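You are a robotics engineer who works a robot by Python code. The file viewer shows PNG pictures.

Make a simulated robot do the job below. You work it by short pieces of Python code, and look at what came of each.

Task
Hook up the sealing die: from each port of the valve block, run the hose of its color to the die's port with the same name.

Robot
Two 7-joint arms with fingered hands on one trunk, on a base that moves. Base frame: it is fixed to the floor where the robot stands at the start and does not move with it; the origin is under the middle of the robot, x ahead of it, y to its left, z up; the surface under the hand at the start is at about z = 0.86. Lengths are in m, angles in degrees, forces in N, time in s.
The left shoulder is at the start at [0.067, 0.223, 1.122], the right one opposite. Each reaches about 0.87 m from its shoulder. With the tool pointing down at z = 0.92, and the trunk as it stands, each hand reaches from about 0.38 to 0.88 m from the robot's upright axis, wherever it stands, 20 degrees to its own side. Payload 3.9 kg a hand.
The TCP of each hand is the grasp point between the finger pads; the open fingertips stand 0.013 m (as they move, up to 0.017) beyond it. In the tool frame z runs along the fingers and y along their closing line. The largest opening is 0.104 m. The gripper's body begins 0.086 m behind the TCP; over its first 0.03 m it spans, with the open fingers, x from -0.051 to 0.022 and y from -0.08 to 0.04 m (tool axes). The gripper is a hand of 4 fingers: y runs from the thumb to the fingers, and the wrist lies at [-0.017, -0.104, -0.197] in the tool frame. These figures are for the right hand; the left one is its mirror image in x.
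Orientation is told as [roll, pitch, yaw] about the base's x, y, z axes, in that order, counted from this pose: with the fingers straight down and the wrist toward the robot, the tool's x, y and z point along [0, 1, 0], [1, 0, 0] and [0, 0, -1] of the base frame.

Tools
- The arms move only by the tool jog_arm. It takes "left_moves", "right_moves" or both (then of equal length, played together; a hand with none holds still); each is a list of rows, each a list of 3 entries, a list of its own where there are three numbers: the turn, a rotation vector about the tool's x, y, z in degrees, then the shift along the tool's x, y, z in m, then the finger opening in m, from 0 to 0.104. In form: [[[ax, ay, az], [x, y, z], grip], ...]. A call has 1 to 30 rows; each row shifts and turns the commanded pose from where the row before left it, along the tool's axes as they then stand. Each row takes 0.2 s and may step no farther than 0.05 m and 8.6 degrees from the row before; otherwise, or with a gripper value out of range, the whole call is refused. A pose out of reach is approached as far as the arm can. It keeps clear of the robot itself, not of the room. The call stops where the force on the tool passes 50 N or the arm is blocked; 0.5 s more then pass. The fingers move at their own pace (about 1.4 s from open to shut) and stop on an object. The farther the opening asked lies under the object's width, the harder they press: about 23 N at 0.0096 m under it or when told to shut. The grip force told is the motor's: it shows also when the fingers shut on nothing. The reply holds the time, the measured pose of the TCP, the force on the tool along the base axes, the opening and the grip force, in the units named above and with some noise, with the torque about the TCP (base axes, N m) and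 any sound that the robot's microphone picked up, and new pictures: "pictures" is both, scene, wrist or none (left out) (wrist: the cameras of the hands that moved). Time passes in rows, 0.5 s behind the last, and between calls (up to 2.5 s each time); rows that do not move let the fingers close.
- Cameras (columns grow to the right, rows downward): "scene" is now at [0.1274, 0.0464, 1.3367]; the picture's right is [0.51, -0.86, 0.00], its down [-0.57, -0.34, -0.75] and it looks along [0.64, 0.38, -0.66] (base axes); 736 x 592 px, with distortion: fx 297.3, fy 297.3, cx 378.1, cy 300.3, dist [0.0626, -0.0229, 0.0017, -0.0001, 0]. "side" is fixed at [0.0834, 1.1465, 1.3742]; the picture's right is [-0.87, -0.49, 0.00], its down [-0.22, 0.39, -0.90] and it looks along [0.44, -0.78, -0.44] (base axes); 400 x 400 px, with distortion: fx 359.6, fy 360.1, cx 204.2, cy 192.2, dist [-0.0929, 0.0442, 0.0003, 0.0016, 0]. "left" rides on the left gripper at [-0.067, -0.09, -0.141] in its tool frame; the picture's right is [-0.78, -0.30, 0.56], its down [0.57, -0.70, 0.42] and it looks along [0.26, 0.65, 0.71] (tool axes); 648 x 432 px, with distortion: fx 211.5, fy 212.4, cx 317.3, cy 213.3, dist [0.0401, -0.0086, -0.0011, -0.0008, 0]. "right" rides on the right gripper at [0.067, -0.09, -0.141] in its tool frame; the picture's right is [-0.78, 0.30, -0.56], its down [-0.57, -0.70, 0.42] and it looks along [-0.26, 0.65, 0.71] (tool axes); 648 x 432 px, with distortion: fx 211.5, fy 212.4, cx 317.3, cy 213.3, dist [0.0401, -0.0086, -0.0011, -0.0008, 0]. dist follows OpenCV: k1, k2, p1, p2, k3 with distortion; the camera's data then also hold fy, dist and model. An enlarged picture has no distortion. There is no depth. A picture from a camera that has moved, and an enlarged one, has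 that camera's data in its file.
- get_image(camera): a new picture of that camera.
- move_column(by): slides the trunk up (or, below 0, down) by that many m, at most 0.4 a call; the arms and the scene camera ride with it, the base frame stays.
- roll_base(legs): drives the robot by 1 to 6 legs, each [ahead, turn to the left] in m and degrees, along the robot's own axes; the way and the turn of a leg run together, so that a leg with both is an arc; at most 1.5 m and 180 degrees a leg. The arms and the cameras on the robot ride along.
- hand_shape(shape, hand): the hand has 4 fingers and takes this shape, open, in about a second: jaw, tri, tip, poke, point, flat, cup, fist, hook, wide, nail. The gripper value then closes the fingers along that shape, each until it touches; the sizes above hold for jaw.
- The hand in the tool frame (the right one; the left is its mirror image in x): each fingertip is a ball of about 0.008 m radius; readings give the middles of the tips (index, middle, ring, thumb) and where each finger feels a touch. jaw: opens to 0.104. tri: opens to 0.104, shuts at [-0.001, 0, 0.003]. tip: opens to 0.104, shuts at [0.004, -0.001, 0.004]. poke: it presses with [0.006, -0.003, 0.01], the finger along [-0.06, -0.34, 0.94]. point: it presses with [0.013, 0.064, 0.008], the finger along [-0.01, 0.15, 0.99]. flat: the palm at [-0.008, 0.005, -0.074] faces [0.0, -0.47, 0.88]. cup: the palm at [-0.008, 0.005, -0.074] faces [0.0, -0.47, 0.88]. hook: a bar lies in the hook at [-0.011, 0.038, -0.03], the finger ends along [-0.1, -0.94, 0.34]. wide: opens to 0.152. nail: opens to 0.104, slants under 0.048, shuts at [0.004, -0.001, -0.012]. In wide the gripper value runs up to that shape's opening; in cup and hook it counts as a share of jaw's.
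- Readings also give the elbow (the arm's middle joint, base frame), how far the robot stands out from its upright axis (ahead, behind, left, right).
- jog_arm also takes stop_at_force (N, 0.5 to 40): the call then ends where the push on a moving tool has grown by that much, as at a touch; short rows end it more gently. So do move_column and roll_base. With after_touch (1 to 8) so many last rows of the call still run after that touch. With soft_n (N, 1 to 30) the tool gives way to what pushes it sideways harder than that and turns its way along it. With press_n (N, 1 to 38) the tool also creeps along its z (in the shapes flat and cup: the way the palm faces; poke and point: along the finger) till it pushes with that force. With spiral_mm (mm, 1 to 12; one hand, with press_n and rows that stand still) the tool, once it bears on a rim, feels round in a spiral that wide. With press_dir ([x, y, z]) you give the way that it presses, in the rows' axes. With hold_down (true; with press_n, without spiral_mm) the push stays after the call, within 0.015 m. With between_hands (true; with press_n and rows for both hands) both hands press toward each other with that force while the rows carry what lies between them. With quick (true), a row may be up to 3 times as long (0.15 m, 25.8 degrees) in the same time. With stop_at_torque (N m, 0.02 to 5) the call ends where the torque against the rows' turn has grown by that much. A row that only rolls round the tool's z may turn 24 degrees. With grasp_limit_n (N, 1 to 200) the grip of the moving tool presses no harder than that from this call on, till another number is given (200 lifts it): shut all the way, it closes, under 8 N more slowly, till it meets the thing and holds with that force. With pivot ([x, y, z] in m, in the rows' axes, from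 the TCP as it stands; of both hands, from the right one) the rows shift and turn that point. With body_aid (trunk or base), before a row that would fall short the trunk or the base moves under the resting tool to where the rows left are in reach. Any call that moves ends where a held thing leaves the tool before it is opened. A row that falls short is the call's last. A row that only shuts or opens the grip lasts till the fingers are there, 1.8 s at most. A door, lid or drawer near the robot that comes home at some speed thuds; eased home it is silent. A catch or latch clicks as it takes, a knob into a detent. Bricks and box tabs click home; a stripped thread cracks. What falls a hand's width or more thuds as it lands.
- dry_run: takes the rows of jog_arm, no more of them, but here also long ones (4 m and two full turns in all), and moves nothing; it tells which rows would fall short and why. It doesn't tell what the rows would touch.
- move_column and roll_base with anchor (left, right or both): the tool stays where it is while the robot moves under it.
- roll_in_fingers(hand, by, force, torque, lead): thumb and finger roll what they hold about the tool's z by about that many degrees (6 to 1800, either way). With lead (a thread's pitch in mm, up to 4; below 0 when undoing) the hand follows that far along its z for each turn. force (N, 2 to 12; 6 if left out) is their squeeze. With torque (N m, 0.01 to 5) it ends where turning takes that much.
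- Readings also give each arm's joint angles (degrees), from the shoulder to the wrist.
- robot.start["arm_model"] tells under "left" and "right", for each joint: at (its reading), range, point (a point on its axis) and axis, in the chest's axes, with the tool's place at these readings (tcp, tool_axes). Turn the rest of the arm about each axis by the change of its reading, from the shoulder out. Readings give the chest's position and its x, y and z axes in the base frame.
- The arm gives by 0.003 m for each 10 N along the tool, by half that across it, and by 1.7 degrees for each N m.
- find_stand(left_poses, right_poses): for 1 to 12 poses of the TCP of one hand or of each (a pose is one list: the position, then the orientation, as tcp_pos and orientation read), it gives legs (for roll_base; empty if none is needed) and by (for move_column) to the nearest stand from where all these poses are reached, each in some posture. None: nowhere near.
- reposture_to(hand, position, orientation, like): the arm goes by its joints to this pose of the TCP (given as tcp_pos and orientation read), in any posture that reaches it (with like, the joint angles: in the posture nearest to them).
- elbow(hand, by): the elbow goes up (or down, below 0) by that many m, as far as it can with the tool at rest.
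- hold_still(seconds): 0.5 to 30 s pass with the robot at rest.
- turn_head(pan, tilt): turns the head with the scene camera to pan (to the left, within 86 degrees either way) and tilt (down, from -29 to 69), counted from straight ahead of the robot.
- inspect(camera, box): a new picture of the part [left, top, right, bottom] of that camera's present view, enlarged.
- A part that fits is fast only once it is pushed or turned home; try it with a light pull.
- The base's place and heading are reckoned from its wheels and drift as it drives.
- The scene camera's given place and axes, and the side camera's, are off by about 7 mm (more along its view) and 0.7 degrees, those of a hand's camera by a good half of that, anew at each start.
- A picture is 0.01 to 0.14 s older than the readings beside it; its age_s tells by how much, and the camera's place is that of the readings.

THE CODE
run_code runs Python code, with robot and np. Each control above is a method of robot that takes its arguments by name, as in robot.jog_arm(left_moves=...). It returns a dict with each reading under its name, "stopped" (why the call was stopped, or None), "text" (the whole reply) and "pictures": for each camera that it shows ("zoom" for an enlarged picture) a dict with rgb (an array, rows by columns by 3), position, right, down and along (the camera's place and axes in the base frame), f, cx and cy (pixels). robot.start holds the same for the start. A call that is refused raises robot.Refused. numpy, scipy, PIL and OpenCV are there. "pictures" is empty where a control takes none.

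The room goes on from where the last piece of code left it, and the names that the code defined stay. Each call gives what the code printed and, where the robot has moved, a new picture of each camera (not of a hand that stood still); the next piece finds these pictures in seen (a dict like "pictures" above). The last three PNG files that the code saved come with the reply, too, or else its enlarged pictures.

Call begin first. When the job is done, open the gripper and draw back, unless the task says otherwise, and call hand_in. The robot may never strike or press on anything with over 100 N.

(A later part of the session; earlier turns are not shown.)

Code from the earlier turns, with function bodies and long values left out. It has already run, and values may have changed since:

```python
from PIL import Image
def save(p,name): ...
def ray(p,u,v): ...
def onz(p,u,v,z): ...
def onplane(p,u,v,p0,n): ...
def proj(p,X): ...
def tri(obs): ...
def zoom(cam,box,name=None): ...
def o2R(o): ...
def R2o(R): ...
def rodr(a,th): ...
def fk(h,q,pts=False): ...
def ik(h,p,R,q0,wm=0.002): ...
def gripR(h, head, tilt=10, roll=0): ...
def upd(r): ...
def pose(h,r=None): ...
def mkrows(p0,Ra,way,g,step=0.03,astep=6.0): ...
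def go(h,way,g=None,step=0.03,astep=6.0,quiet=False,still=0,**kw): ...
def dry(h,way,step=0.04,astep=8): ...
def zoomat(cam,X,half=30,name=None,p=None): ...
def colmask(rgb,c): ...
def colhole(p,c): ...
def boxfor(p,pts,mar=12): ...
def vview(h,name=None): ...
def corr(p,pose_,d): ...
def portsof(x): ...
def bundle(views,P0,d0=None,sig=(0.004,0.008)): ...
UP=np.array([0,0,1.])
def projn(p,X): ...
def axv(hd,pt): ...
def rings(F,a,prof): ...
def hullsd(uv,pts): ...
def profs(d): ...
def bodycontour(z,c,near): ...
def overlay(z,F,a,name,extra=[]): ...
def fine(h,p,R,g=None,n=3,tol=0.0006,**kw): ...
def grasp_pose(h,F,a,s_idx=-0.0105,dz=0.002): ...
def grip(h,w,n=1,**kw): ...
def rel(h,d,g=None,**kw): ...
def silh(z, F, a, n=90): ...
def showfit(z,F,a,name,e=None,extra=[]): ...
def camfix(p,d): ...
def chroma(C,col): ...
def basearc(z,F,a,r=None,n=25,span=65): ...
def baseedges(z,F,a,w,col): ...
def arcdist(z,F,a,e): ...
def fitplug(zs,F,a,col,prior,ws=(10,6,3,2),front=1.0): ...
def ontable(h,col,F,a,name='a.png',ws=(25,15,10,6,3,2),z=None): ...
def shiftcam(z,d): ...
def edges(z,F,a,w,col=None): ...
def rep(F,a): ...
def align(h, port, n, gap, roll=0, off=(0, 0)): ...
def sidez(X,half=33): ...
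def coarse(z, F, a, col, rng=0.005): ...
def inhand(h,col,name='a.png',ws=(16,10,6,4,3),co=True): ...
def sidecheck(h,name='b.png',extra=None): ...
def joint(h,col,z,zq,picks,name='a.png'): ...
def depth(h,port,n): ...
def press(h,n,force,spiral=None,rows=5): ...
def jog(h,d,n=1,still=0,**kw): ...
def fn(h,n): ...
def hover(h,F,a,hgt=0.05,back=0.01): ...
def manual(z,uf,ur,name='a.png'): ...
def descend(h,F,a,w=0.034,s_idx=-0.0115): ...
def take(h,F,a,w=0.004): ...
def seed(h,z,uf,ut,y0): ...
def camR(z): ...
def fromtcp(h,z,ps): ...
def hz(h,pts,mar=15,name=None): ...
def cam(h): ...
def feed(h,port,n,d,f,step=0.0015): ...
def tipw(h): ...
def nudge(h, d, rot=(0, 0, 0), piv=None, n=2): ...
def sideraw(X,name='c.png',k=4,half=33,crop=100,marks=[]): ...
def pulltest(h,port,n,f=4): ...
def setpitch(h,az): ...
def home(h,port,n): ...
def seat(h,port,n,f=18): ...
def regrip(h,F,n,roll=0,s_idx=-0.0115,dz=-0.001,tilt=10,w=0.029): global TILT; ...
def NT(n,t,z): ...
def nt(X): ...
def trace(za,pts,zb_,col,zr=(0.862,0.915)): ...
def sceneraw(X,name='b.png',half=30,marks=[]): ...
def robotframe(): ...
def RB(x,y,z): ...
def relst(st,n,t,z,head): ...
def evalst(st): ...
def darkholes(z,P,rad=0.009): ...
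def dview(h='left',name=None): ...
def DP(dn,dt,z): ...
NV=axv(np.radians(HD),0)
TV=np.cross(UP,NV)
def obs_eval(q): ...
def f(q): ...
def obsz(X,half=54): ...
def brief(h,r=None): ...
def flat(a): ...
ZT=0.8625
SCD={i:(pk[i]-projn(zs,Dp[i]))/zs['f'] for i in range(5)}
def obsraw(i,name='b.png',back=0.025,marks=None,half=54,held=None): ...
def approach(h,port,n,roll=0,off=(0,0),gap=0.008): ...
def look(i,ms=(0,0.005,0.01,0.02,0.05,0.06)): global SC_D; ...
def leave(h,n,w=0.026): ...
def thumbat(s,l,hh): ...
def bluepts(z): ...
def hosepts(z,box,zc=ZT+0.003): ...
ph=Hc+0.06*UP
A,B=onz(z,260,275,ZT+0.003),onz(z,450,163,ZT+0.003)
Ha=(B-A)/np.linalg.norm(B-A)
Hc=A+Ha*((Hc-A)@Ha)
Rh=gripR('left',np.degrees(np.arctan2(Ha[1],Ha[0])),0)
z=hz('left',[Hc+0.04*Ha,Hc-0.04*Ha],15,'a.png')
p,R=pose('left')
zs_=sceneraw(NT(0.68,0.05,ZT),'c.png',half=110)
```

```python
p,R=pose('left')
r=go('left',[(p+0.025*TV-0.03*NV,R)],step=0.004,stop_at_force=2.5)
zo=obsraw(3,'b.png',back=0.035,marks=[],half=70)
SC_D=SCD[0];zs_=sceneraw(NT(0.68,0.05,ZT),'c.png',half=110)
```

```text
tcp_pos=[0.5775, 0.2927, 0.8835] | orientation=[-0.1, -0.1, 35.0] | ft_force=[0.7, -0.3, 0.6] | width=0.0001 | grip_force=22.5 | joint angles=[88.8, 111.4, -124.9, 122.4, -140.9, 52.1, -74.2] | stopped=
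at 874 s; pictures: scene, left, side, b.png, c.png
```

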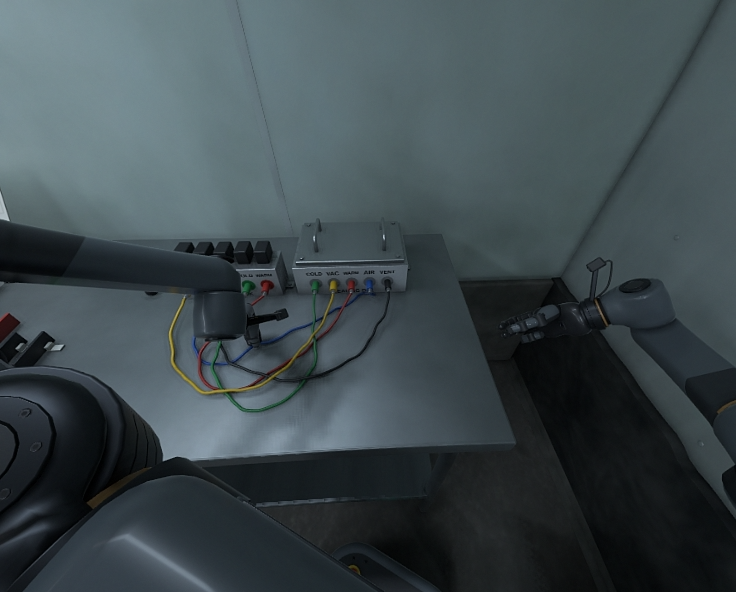

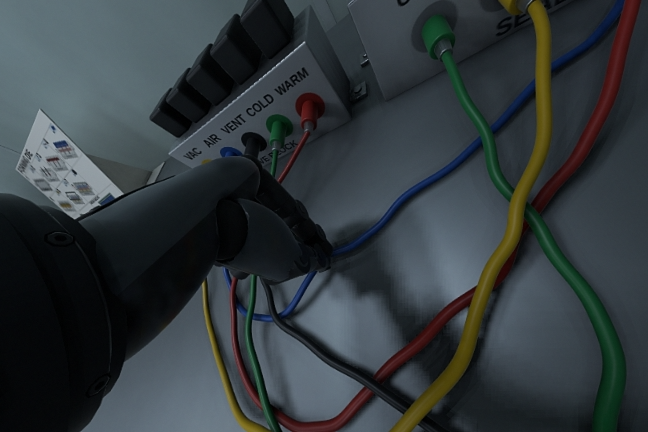

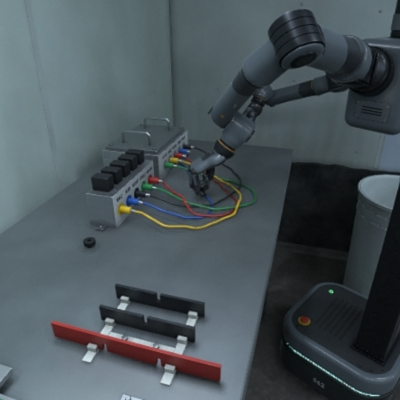

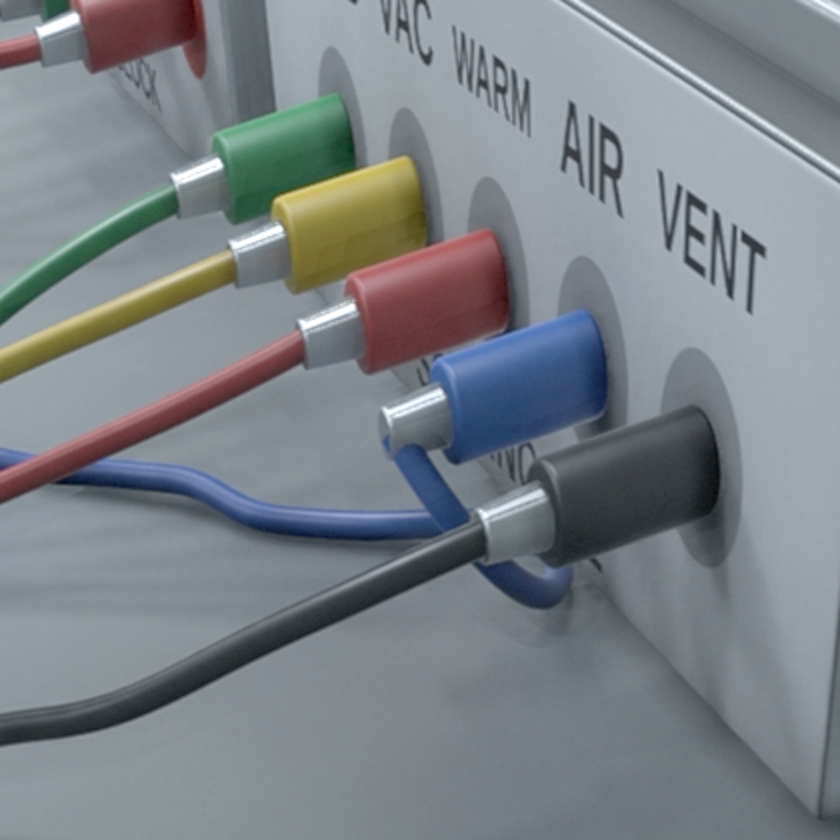

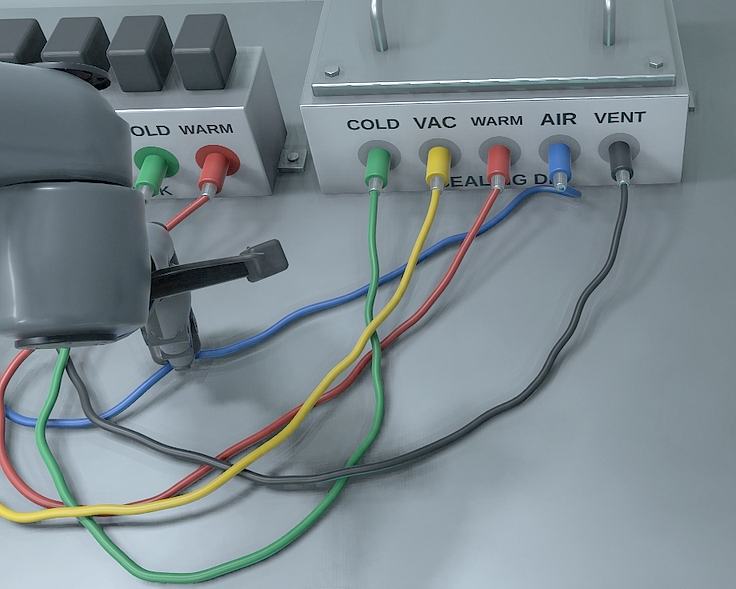

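```python
p,R=pose('left')
r=go('left',[(p+0.036*TV-0.02*NV+0.005*UP,R)],step=0.004,stop_at_force=2.5)
zo=obsraw(3,'b.png',back=0.035,marks=[],half=70)
SC_D=SCD[0];zs_=sceneraw(NT(0.68,0.05,ZT),'c.png',half=110)
```

```text
tcp_pos=[0.5497, 0.3214, 0.8913] | orientation=[-0.1, -0.1, 35.0] | ft_force=[0.0, -0.4, -0.9] | width=0.0001 | grip_force=22.6 | joint angles=[86.1, 121.8, -123.7, 125.7, -142.2, 48.8, -80.6] | stopped=
at 876 s; pictures: scene, left, side, b.png, c.png
```

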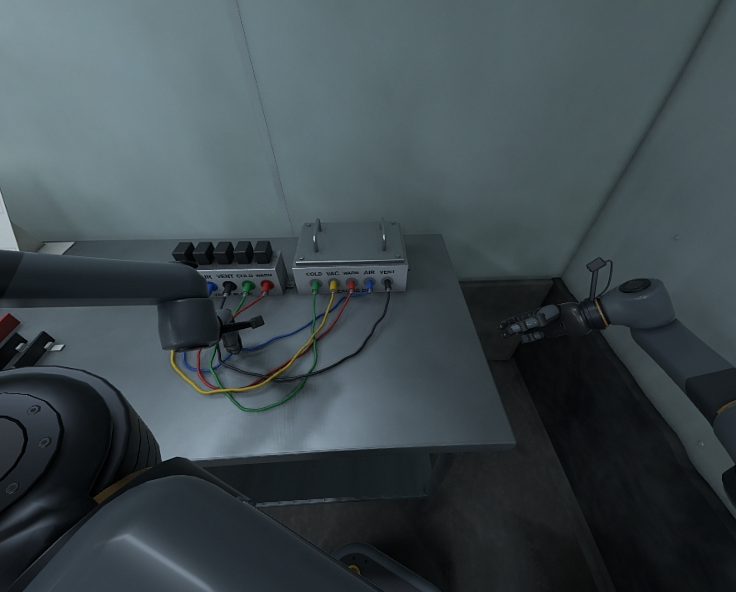

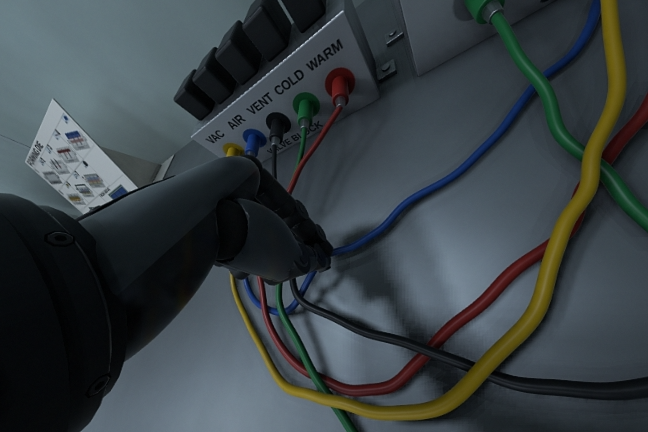

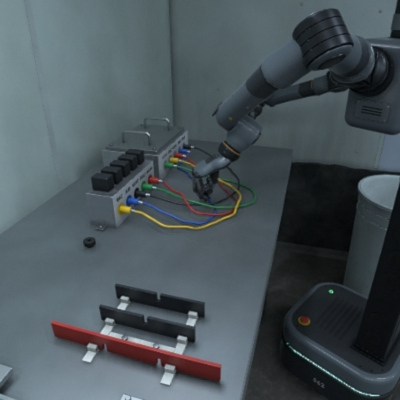

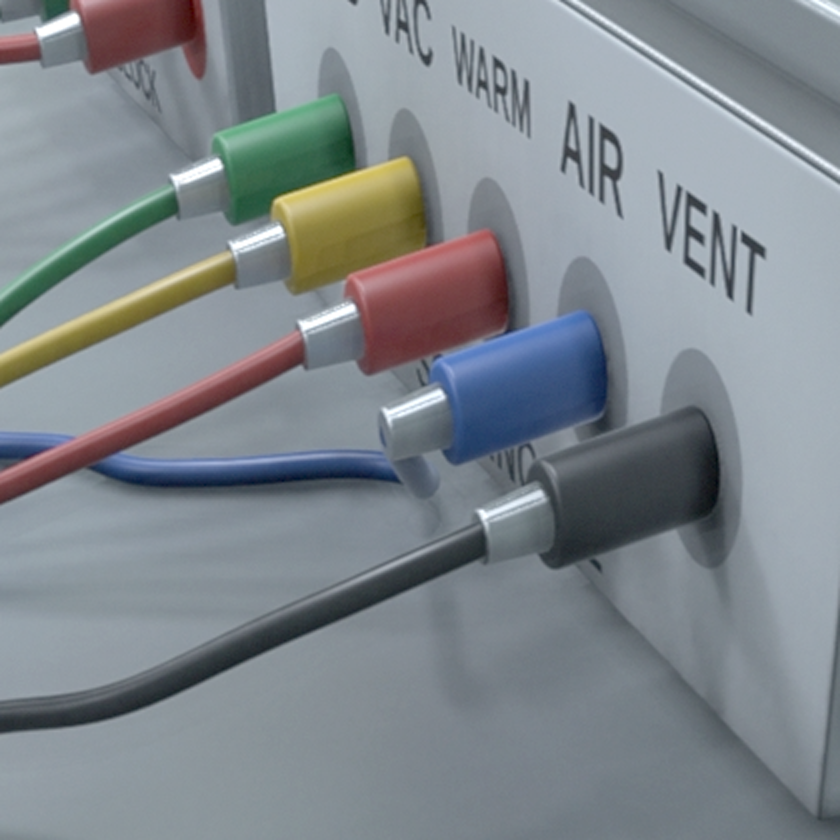

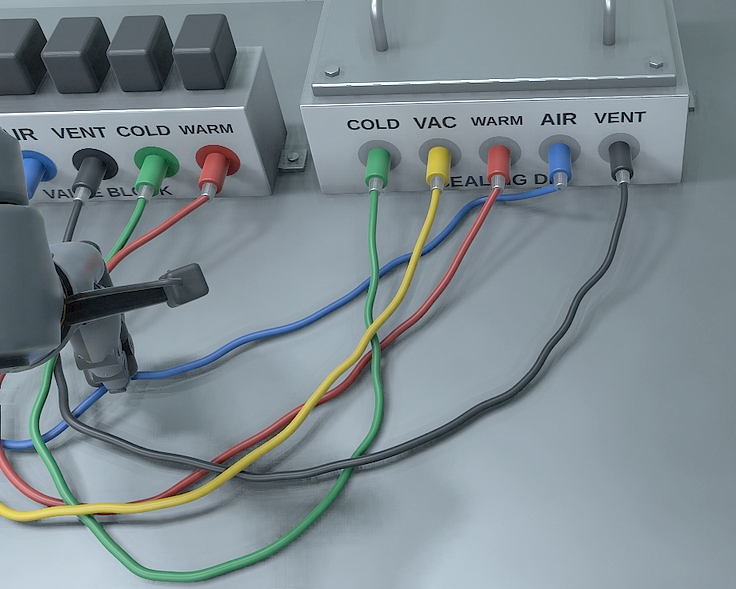

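```python
p,R=pose('left')
r=go('left',[(p+0.012*TV-0.014*NV,R)],step=0.003,stop_at_force=2)
p,R=pose('left')
r=go('left',[(p+0.01*NV-0.022*TV-0.008*UP,R)],step=0.004,stop_at_force=2.5)
grip('left',0.022,3)
rel('left',0.03*UP,step=0.005,quiet=True,stop_at_force=2.5);brief('left')
zo=obsraw(3,'b.png',back=0.035,marks=[],half=70)
SC_D=SCD[0];zs_=sceneraw(NT(0.68,0.08,ZT),'c.png',half=125)
```

```text
tcp_pos=[0.5347, 0.3308, 0.8911] | orientation=[0.0, -0.1, 35.0] | ft_force=[0.6, 0.5, -0.1] | width=0.0001 | grip_force=23.1 | joint angles=[84.3, 125.6, -123.3, 127.7, -143.6, 47.6, -81.7] | stopped= 
tcp_pos=[0.548, 0.312, 0.8822] | orientation=[0.0, -0.1, 35.0] | ft_force=[0.2, 0.3, -0.9] | width=0.0001 | grip_force=23.3 | joint angles=[85.1, 118.9, -123.8, 126.4, -144.1, 50.1, -76.3] | stopped= 
tcp_pos=[0.5488, 0.3106, 0.9128] | orientation=[-0.1, -0.1, 35.0] | ft_force=[-0.3, 0.4, 0.6] | width=0.0225 | grip_force=0.1 | joint angles=[85.2, 125.0, -119.0, 129.0, -138.7, 51.7, -84.2] | stopped=
at 883 s; pictures: scene, left, side, b.png, c.png
```

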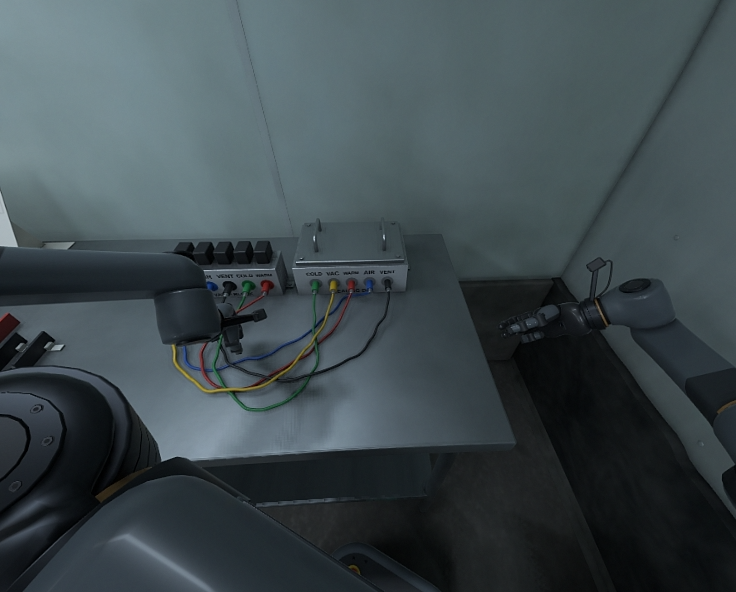

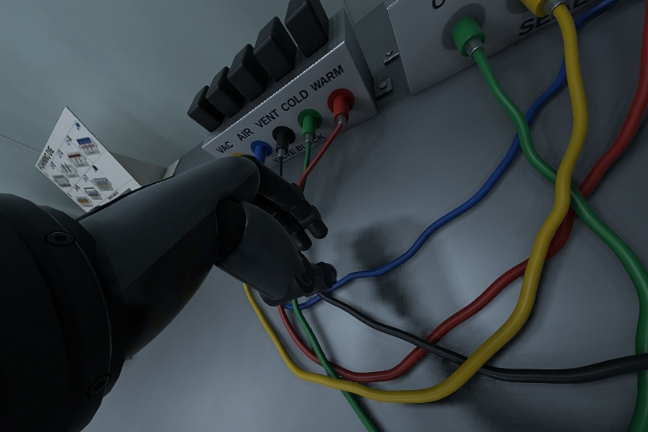

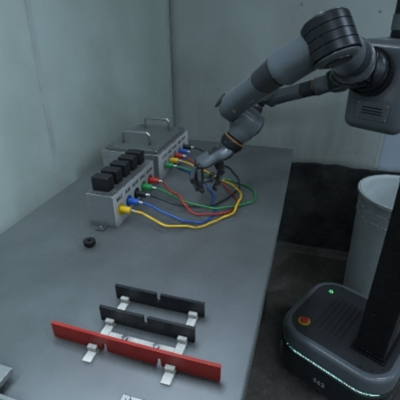

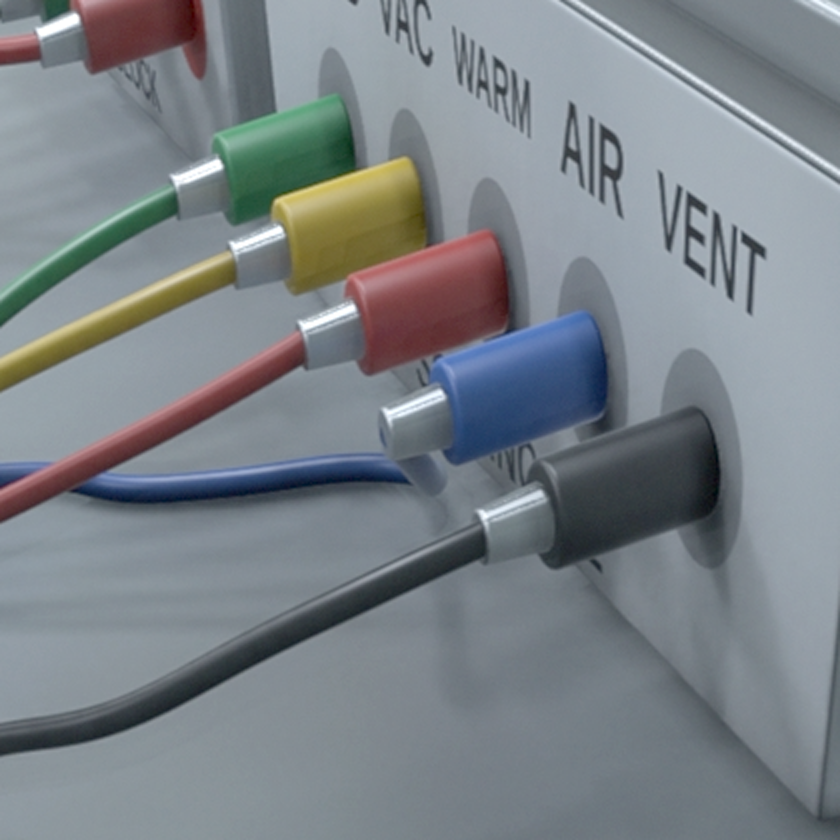

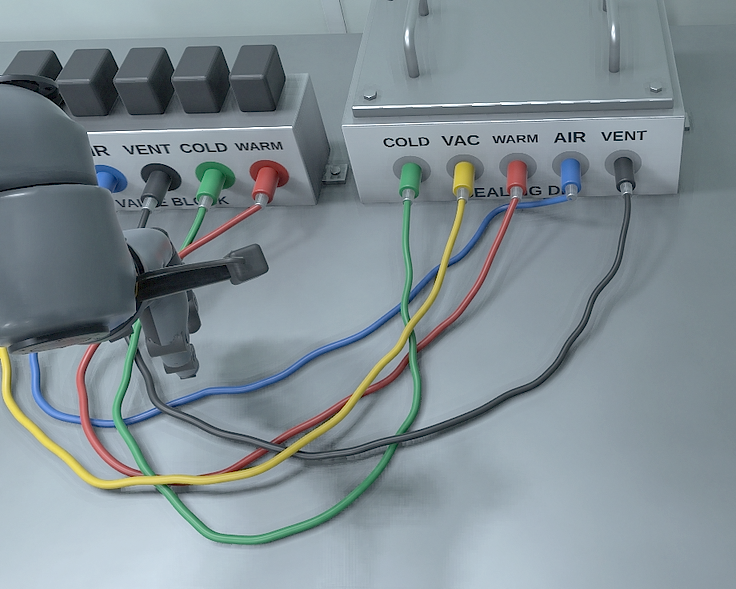

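```python
p,R=pose('left')
go('left',[(p+0.08*UP,R)],0.04,step=0.02,stop_at_force=5)
z=hz('left',[NT(0.79,0.16,0.93),NT(0.79,0.40,0.93),NT(0.73,0.16,0.89),NT(0.73,0.40,0.89)],8)
im=(255*np.clip(z['rgb']/200.,0,1)**0.6).astype(np.uint8);Image.fromarray(im).save('a.png')
zz=zoom('side',[100,140,205,245]);Image.fromarray((255*np.clip(zz['rgb']/220.,0,1)**0.7).astype(np.uint8)).save('b.png')
z=obsz(NT(0.775,0.28,0.9028),24);Image.fromarray(np.ascontiguousarray(np.rot90((255*np.clip(z['rgb']/200.,0,1)**0.6).astype(np.uint8),-1))).save('c.png')
```

```text
tcp_pos=[0.5485, 0.3099, 0.9927] | orientation=[0.0, -0.1, 35.0] | ft_force=[0.6, 0.4, -0.2] | width=0.0401 | grip_force=0.1 | joint angles=[86.9, 137.3, -107.2, 133.1, -123.8, 57.4, -101.7] | stopped=
at 887 s; pictures: scene, left, side, a.png, b.png, c.png
```

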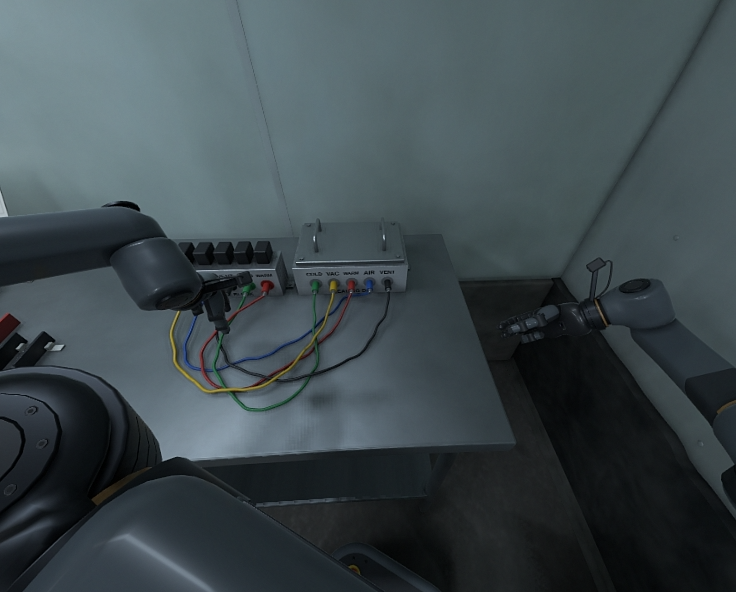

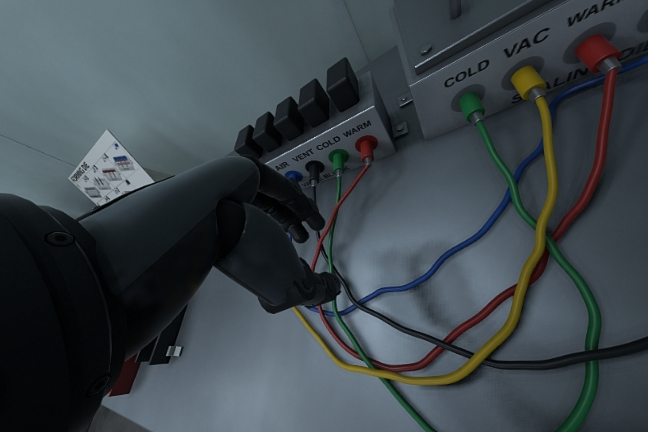

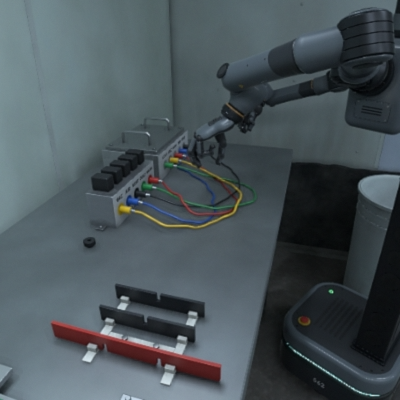

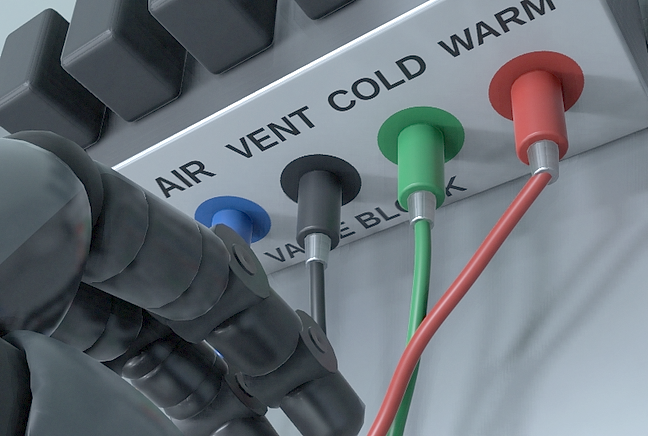

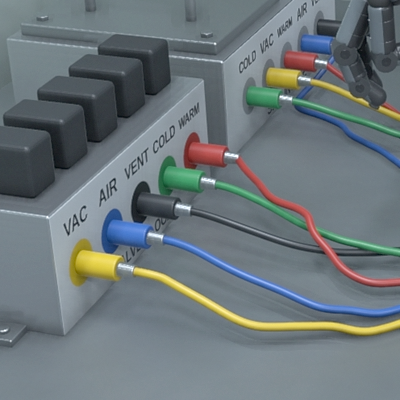

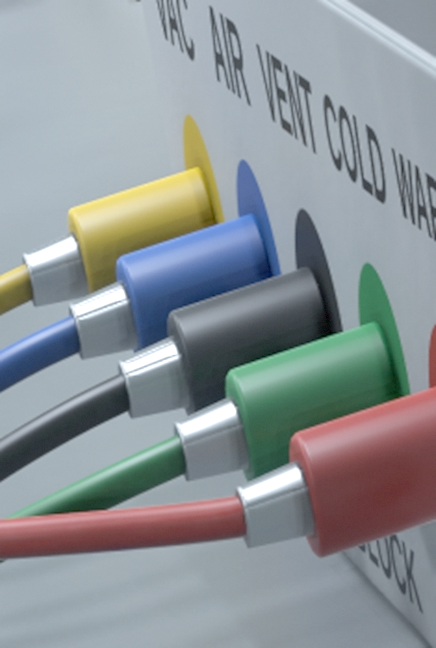

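```python
p,R=pose('left');wl=[(p+0.09*UP-0.05*NV+0.10*TV,R)]
q,Q=pose('right');wr=[(q+0.12*UP-0.10*NV,Q)]
a=dry('left',wl);b=dry('right',wr)
if 'every row' in a['text']: go('left',wl,0.09,step=0.02,stop_at_force=8)
if 'every row' in b['text']: go('right',wr,0.09,step=0.02,stop_at_force=8)
r=upd(robot.hold_still(seconds=3));print(r['text'][-700:])
SC_D=SCD[0];zs_=sceneraw(NT(0.70,0.11,ZT),'c.png',half=135)
```

```text
4 left hand would fall short: row 2, 3, 4 (row 2: joint 2 at its end (1 is at the shoulder); short by 0.023 m and 0.0 degrees; another posture of the arm reaches the last pose; with body_aid the robot looks for a place from which the rows are in reach)
left fingertips at the last pose, as now bent (base frame): [[0.507, 0.408, 1.078], [0.496, 0.424, 1.078], [0.456, 0.42, 1.136], [0.455, 0.383, 1.079]]
4 every row is in reach
right fingertips at the last pose, as now bent (base frame): [[0.574, -0.281, 1.042], [0.56, -0.291, 1.032], [0.551, -0.352, 1.056], [0.541, -0.289, 1.074]]
tcp_pos=[0.5568, -0.2864, 1.0563] | orientation=[69.5, 54.1, 5.9] | ft_force=[-0.4, 0.2, 0.9] | width=0.0898 | grip_force=0.1 | joint angles=[51.0, 59.3, -53.8, 76.1, -53.3, 77.0, -134.6] | stopped= 

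right_ft_force: [0.2, 0.6, 0.9]
right_mean force: [0.16, 0.01, 0.02]
right_moment: [-0.02, 0.0, -0.02]
right_width: 0.0898
right_grip_force: 0.1
right_shape: tri
right_fingertips: [[0.0128, 0.0523, 0.0039], [-0.0109, 0.0515, 0.0037], [-0.0305, -0.0077, -0.054], [0.0001, -0.0538, 0.003]]
right_joint angles: [51.1, 59.2, -53.8, 76.1, -53.3, 77.1, -134.6]
right_elbow: [0.2177, -0.5304, 1.172]
trunk travel left (down, up): [-0.692, 0.248]
robot x, y, heading: [0.0739, -0.0471, -16.8]
stands out: [0.64, 0.244, 0.539, 0.497]
chest position: [0.0747, -0.0429, 1.2391]
chest axes: [[0.9585, -0.2852, -0.0001], [0.2852, 0.9585, -0.0001], [0.0001, 0.0, 1.0]]
head pan, tilt: [25.1, 45.1]
stops so far: 1
at 897 s; pictures: scene, right, side, c.png
```

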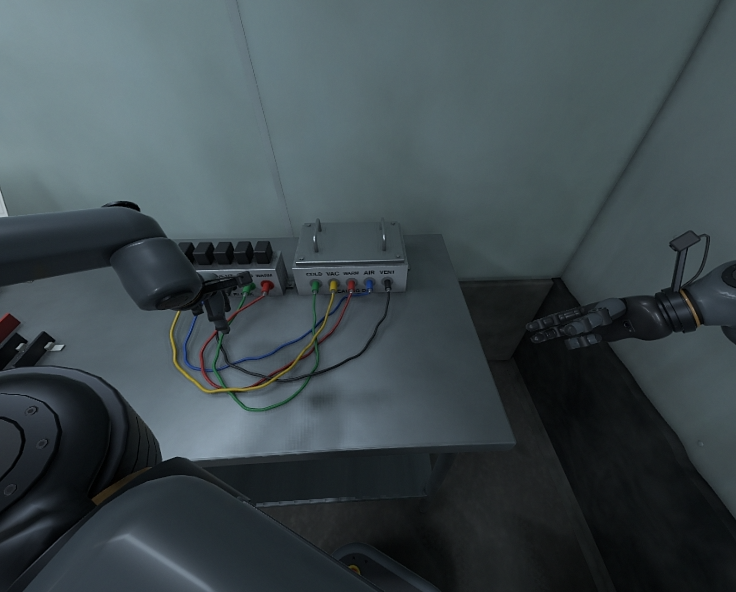

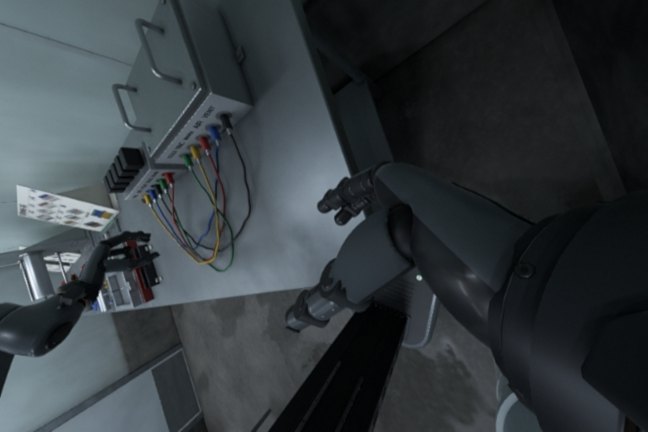

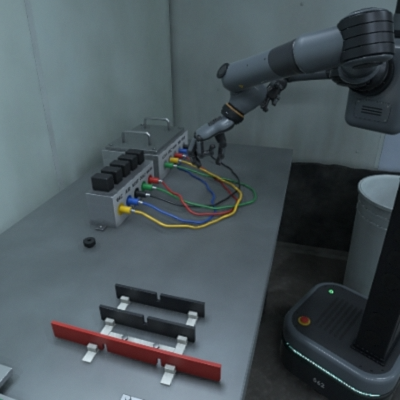

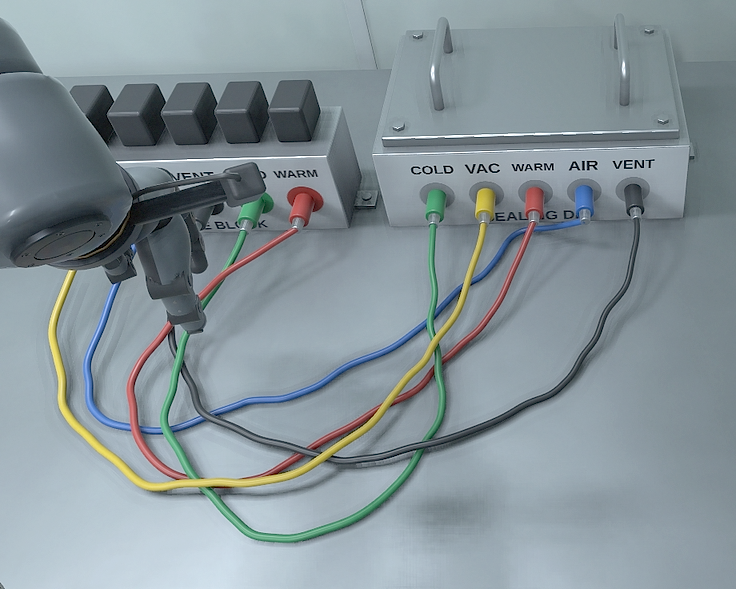

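```python
r=upd(robot.move_column(by=0.15));print(r['stopped'])
grip('left',0.09,3)
p,R=pose('left')
Rn=rodr(UP,np.radians(40))@R
for w in ([(p+0.13*TV-0.03*NV,Rn)],[(p+0.12*TV,Rn)]):
    a=dry('left',w)
    if 'every row' in a['text']: go('left',w,step=0.02,astep=5,stop_at_force=8);break
r=upd(robot.hold_still(seconds=3));brief('left');print(nt(pose('left')[0]),nt(pose('right')[0]))
SC_D=SCD[0];zs_=sceneraw(NT(0.70,0.11,ZT),'c.png',half=120)
```

```text
None
5 every row is in reach
left fingertips at the last pose, as now bent (base frame): [[0.518, 0.48, 1.139], [0.495, 0.485, 1.139], [0.462, 0.433, 1.197], [0.478, 0.38, 1.14]]
tcp_pos=[0.4923, 0.4335, 1.1434] | orientation=[0.0, -0.1, 74.7] | ft_force=[-0.3, -1.0, -1.0] | width=0.0899 | grip_force=0.0 | joint angles=[77.5, 142.3, -103.9, 124.9, -119.5, 68.8, -79.9] | stopped= 
tcp_pos=[0.4924, 0.4332, 1.1435] | orientation=[0.0, -0.1, 74.7] | ft_force=[0.4, 0.0, 0.3] | mean force=[0.1, 0.04, -0.13] | width=0.0899 | grip_force=0.0 | joint angles=[77.5, 142.2, -103.9, 124.9, -119.6, 68.8, -79.9] | stopped= 
[0.5697 0.3248 1.1435] [ 0.4873 -0.3923  1.2054]
at 909 s; pictures: scene, right, left, side, c.png
```

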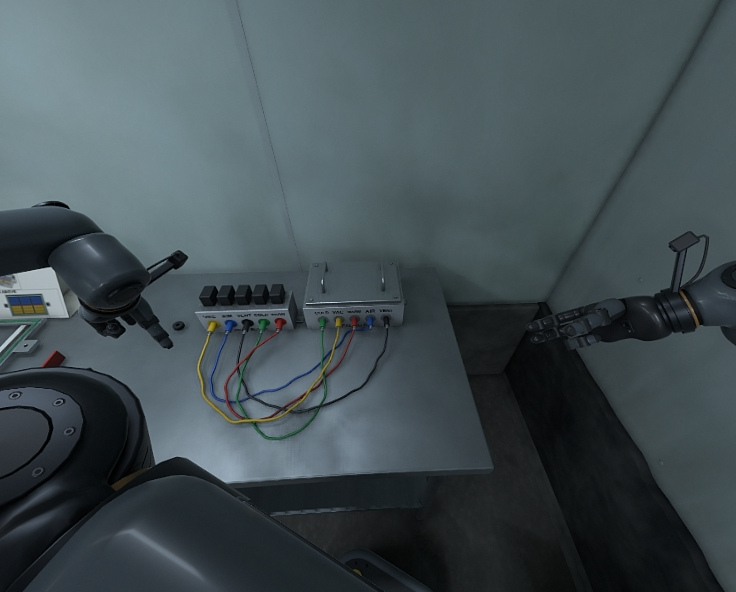

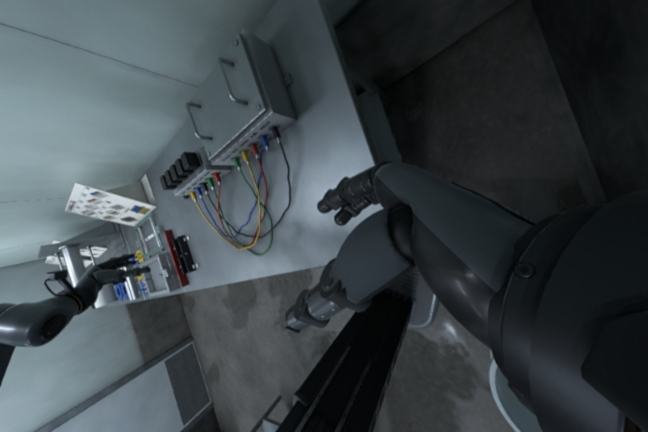

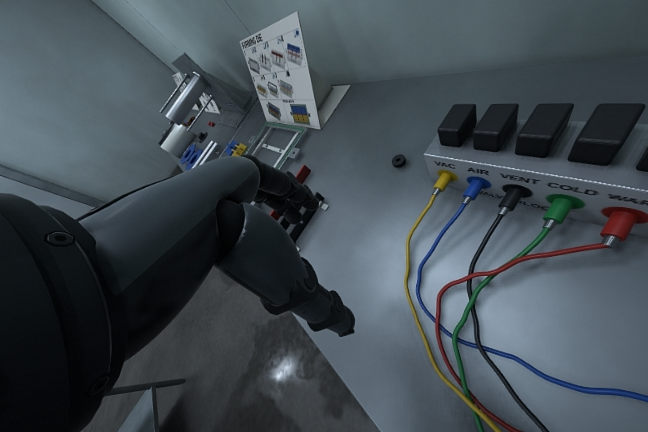

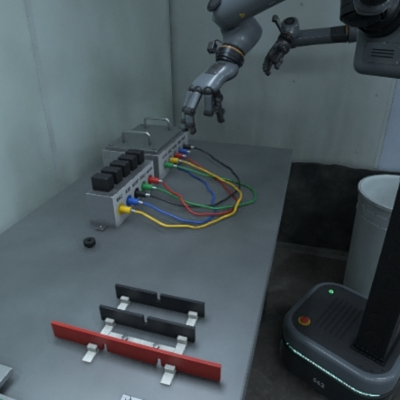

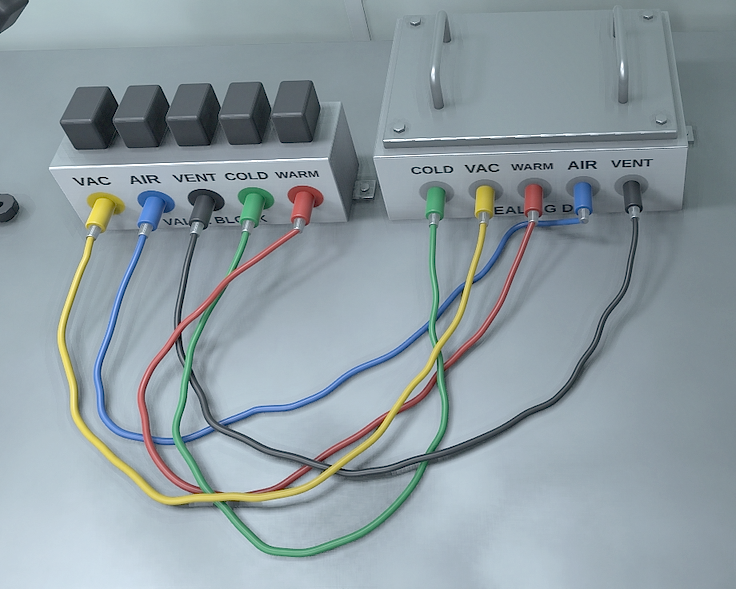

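Request:
hand_in()

```text
Handed in.
```

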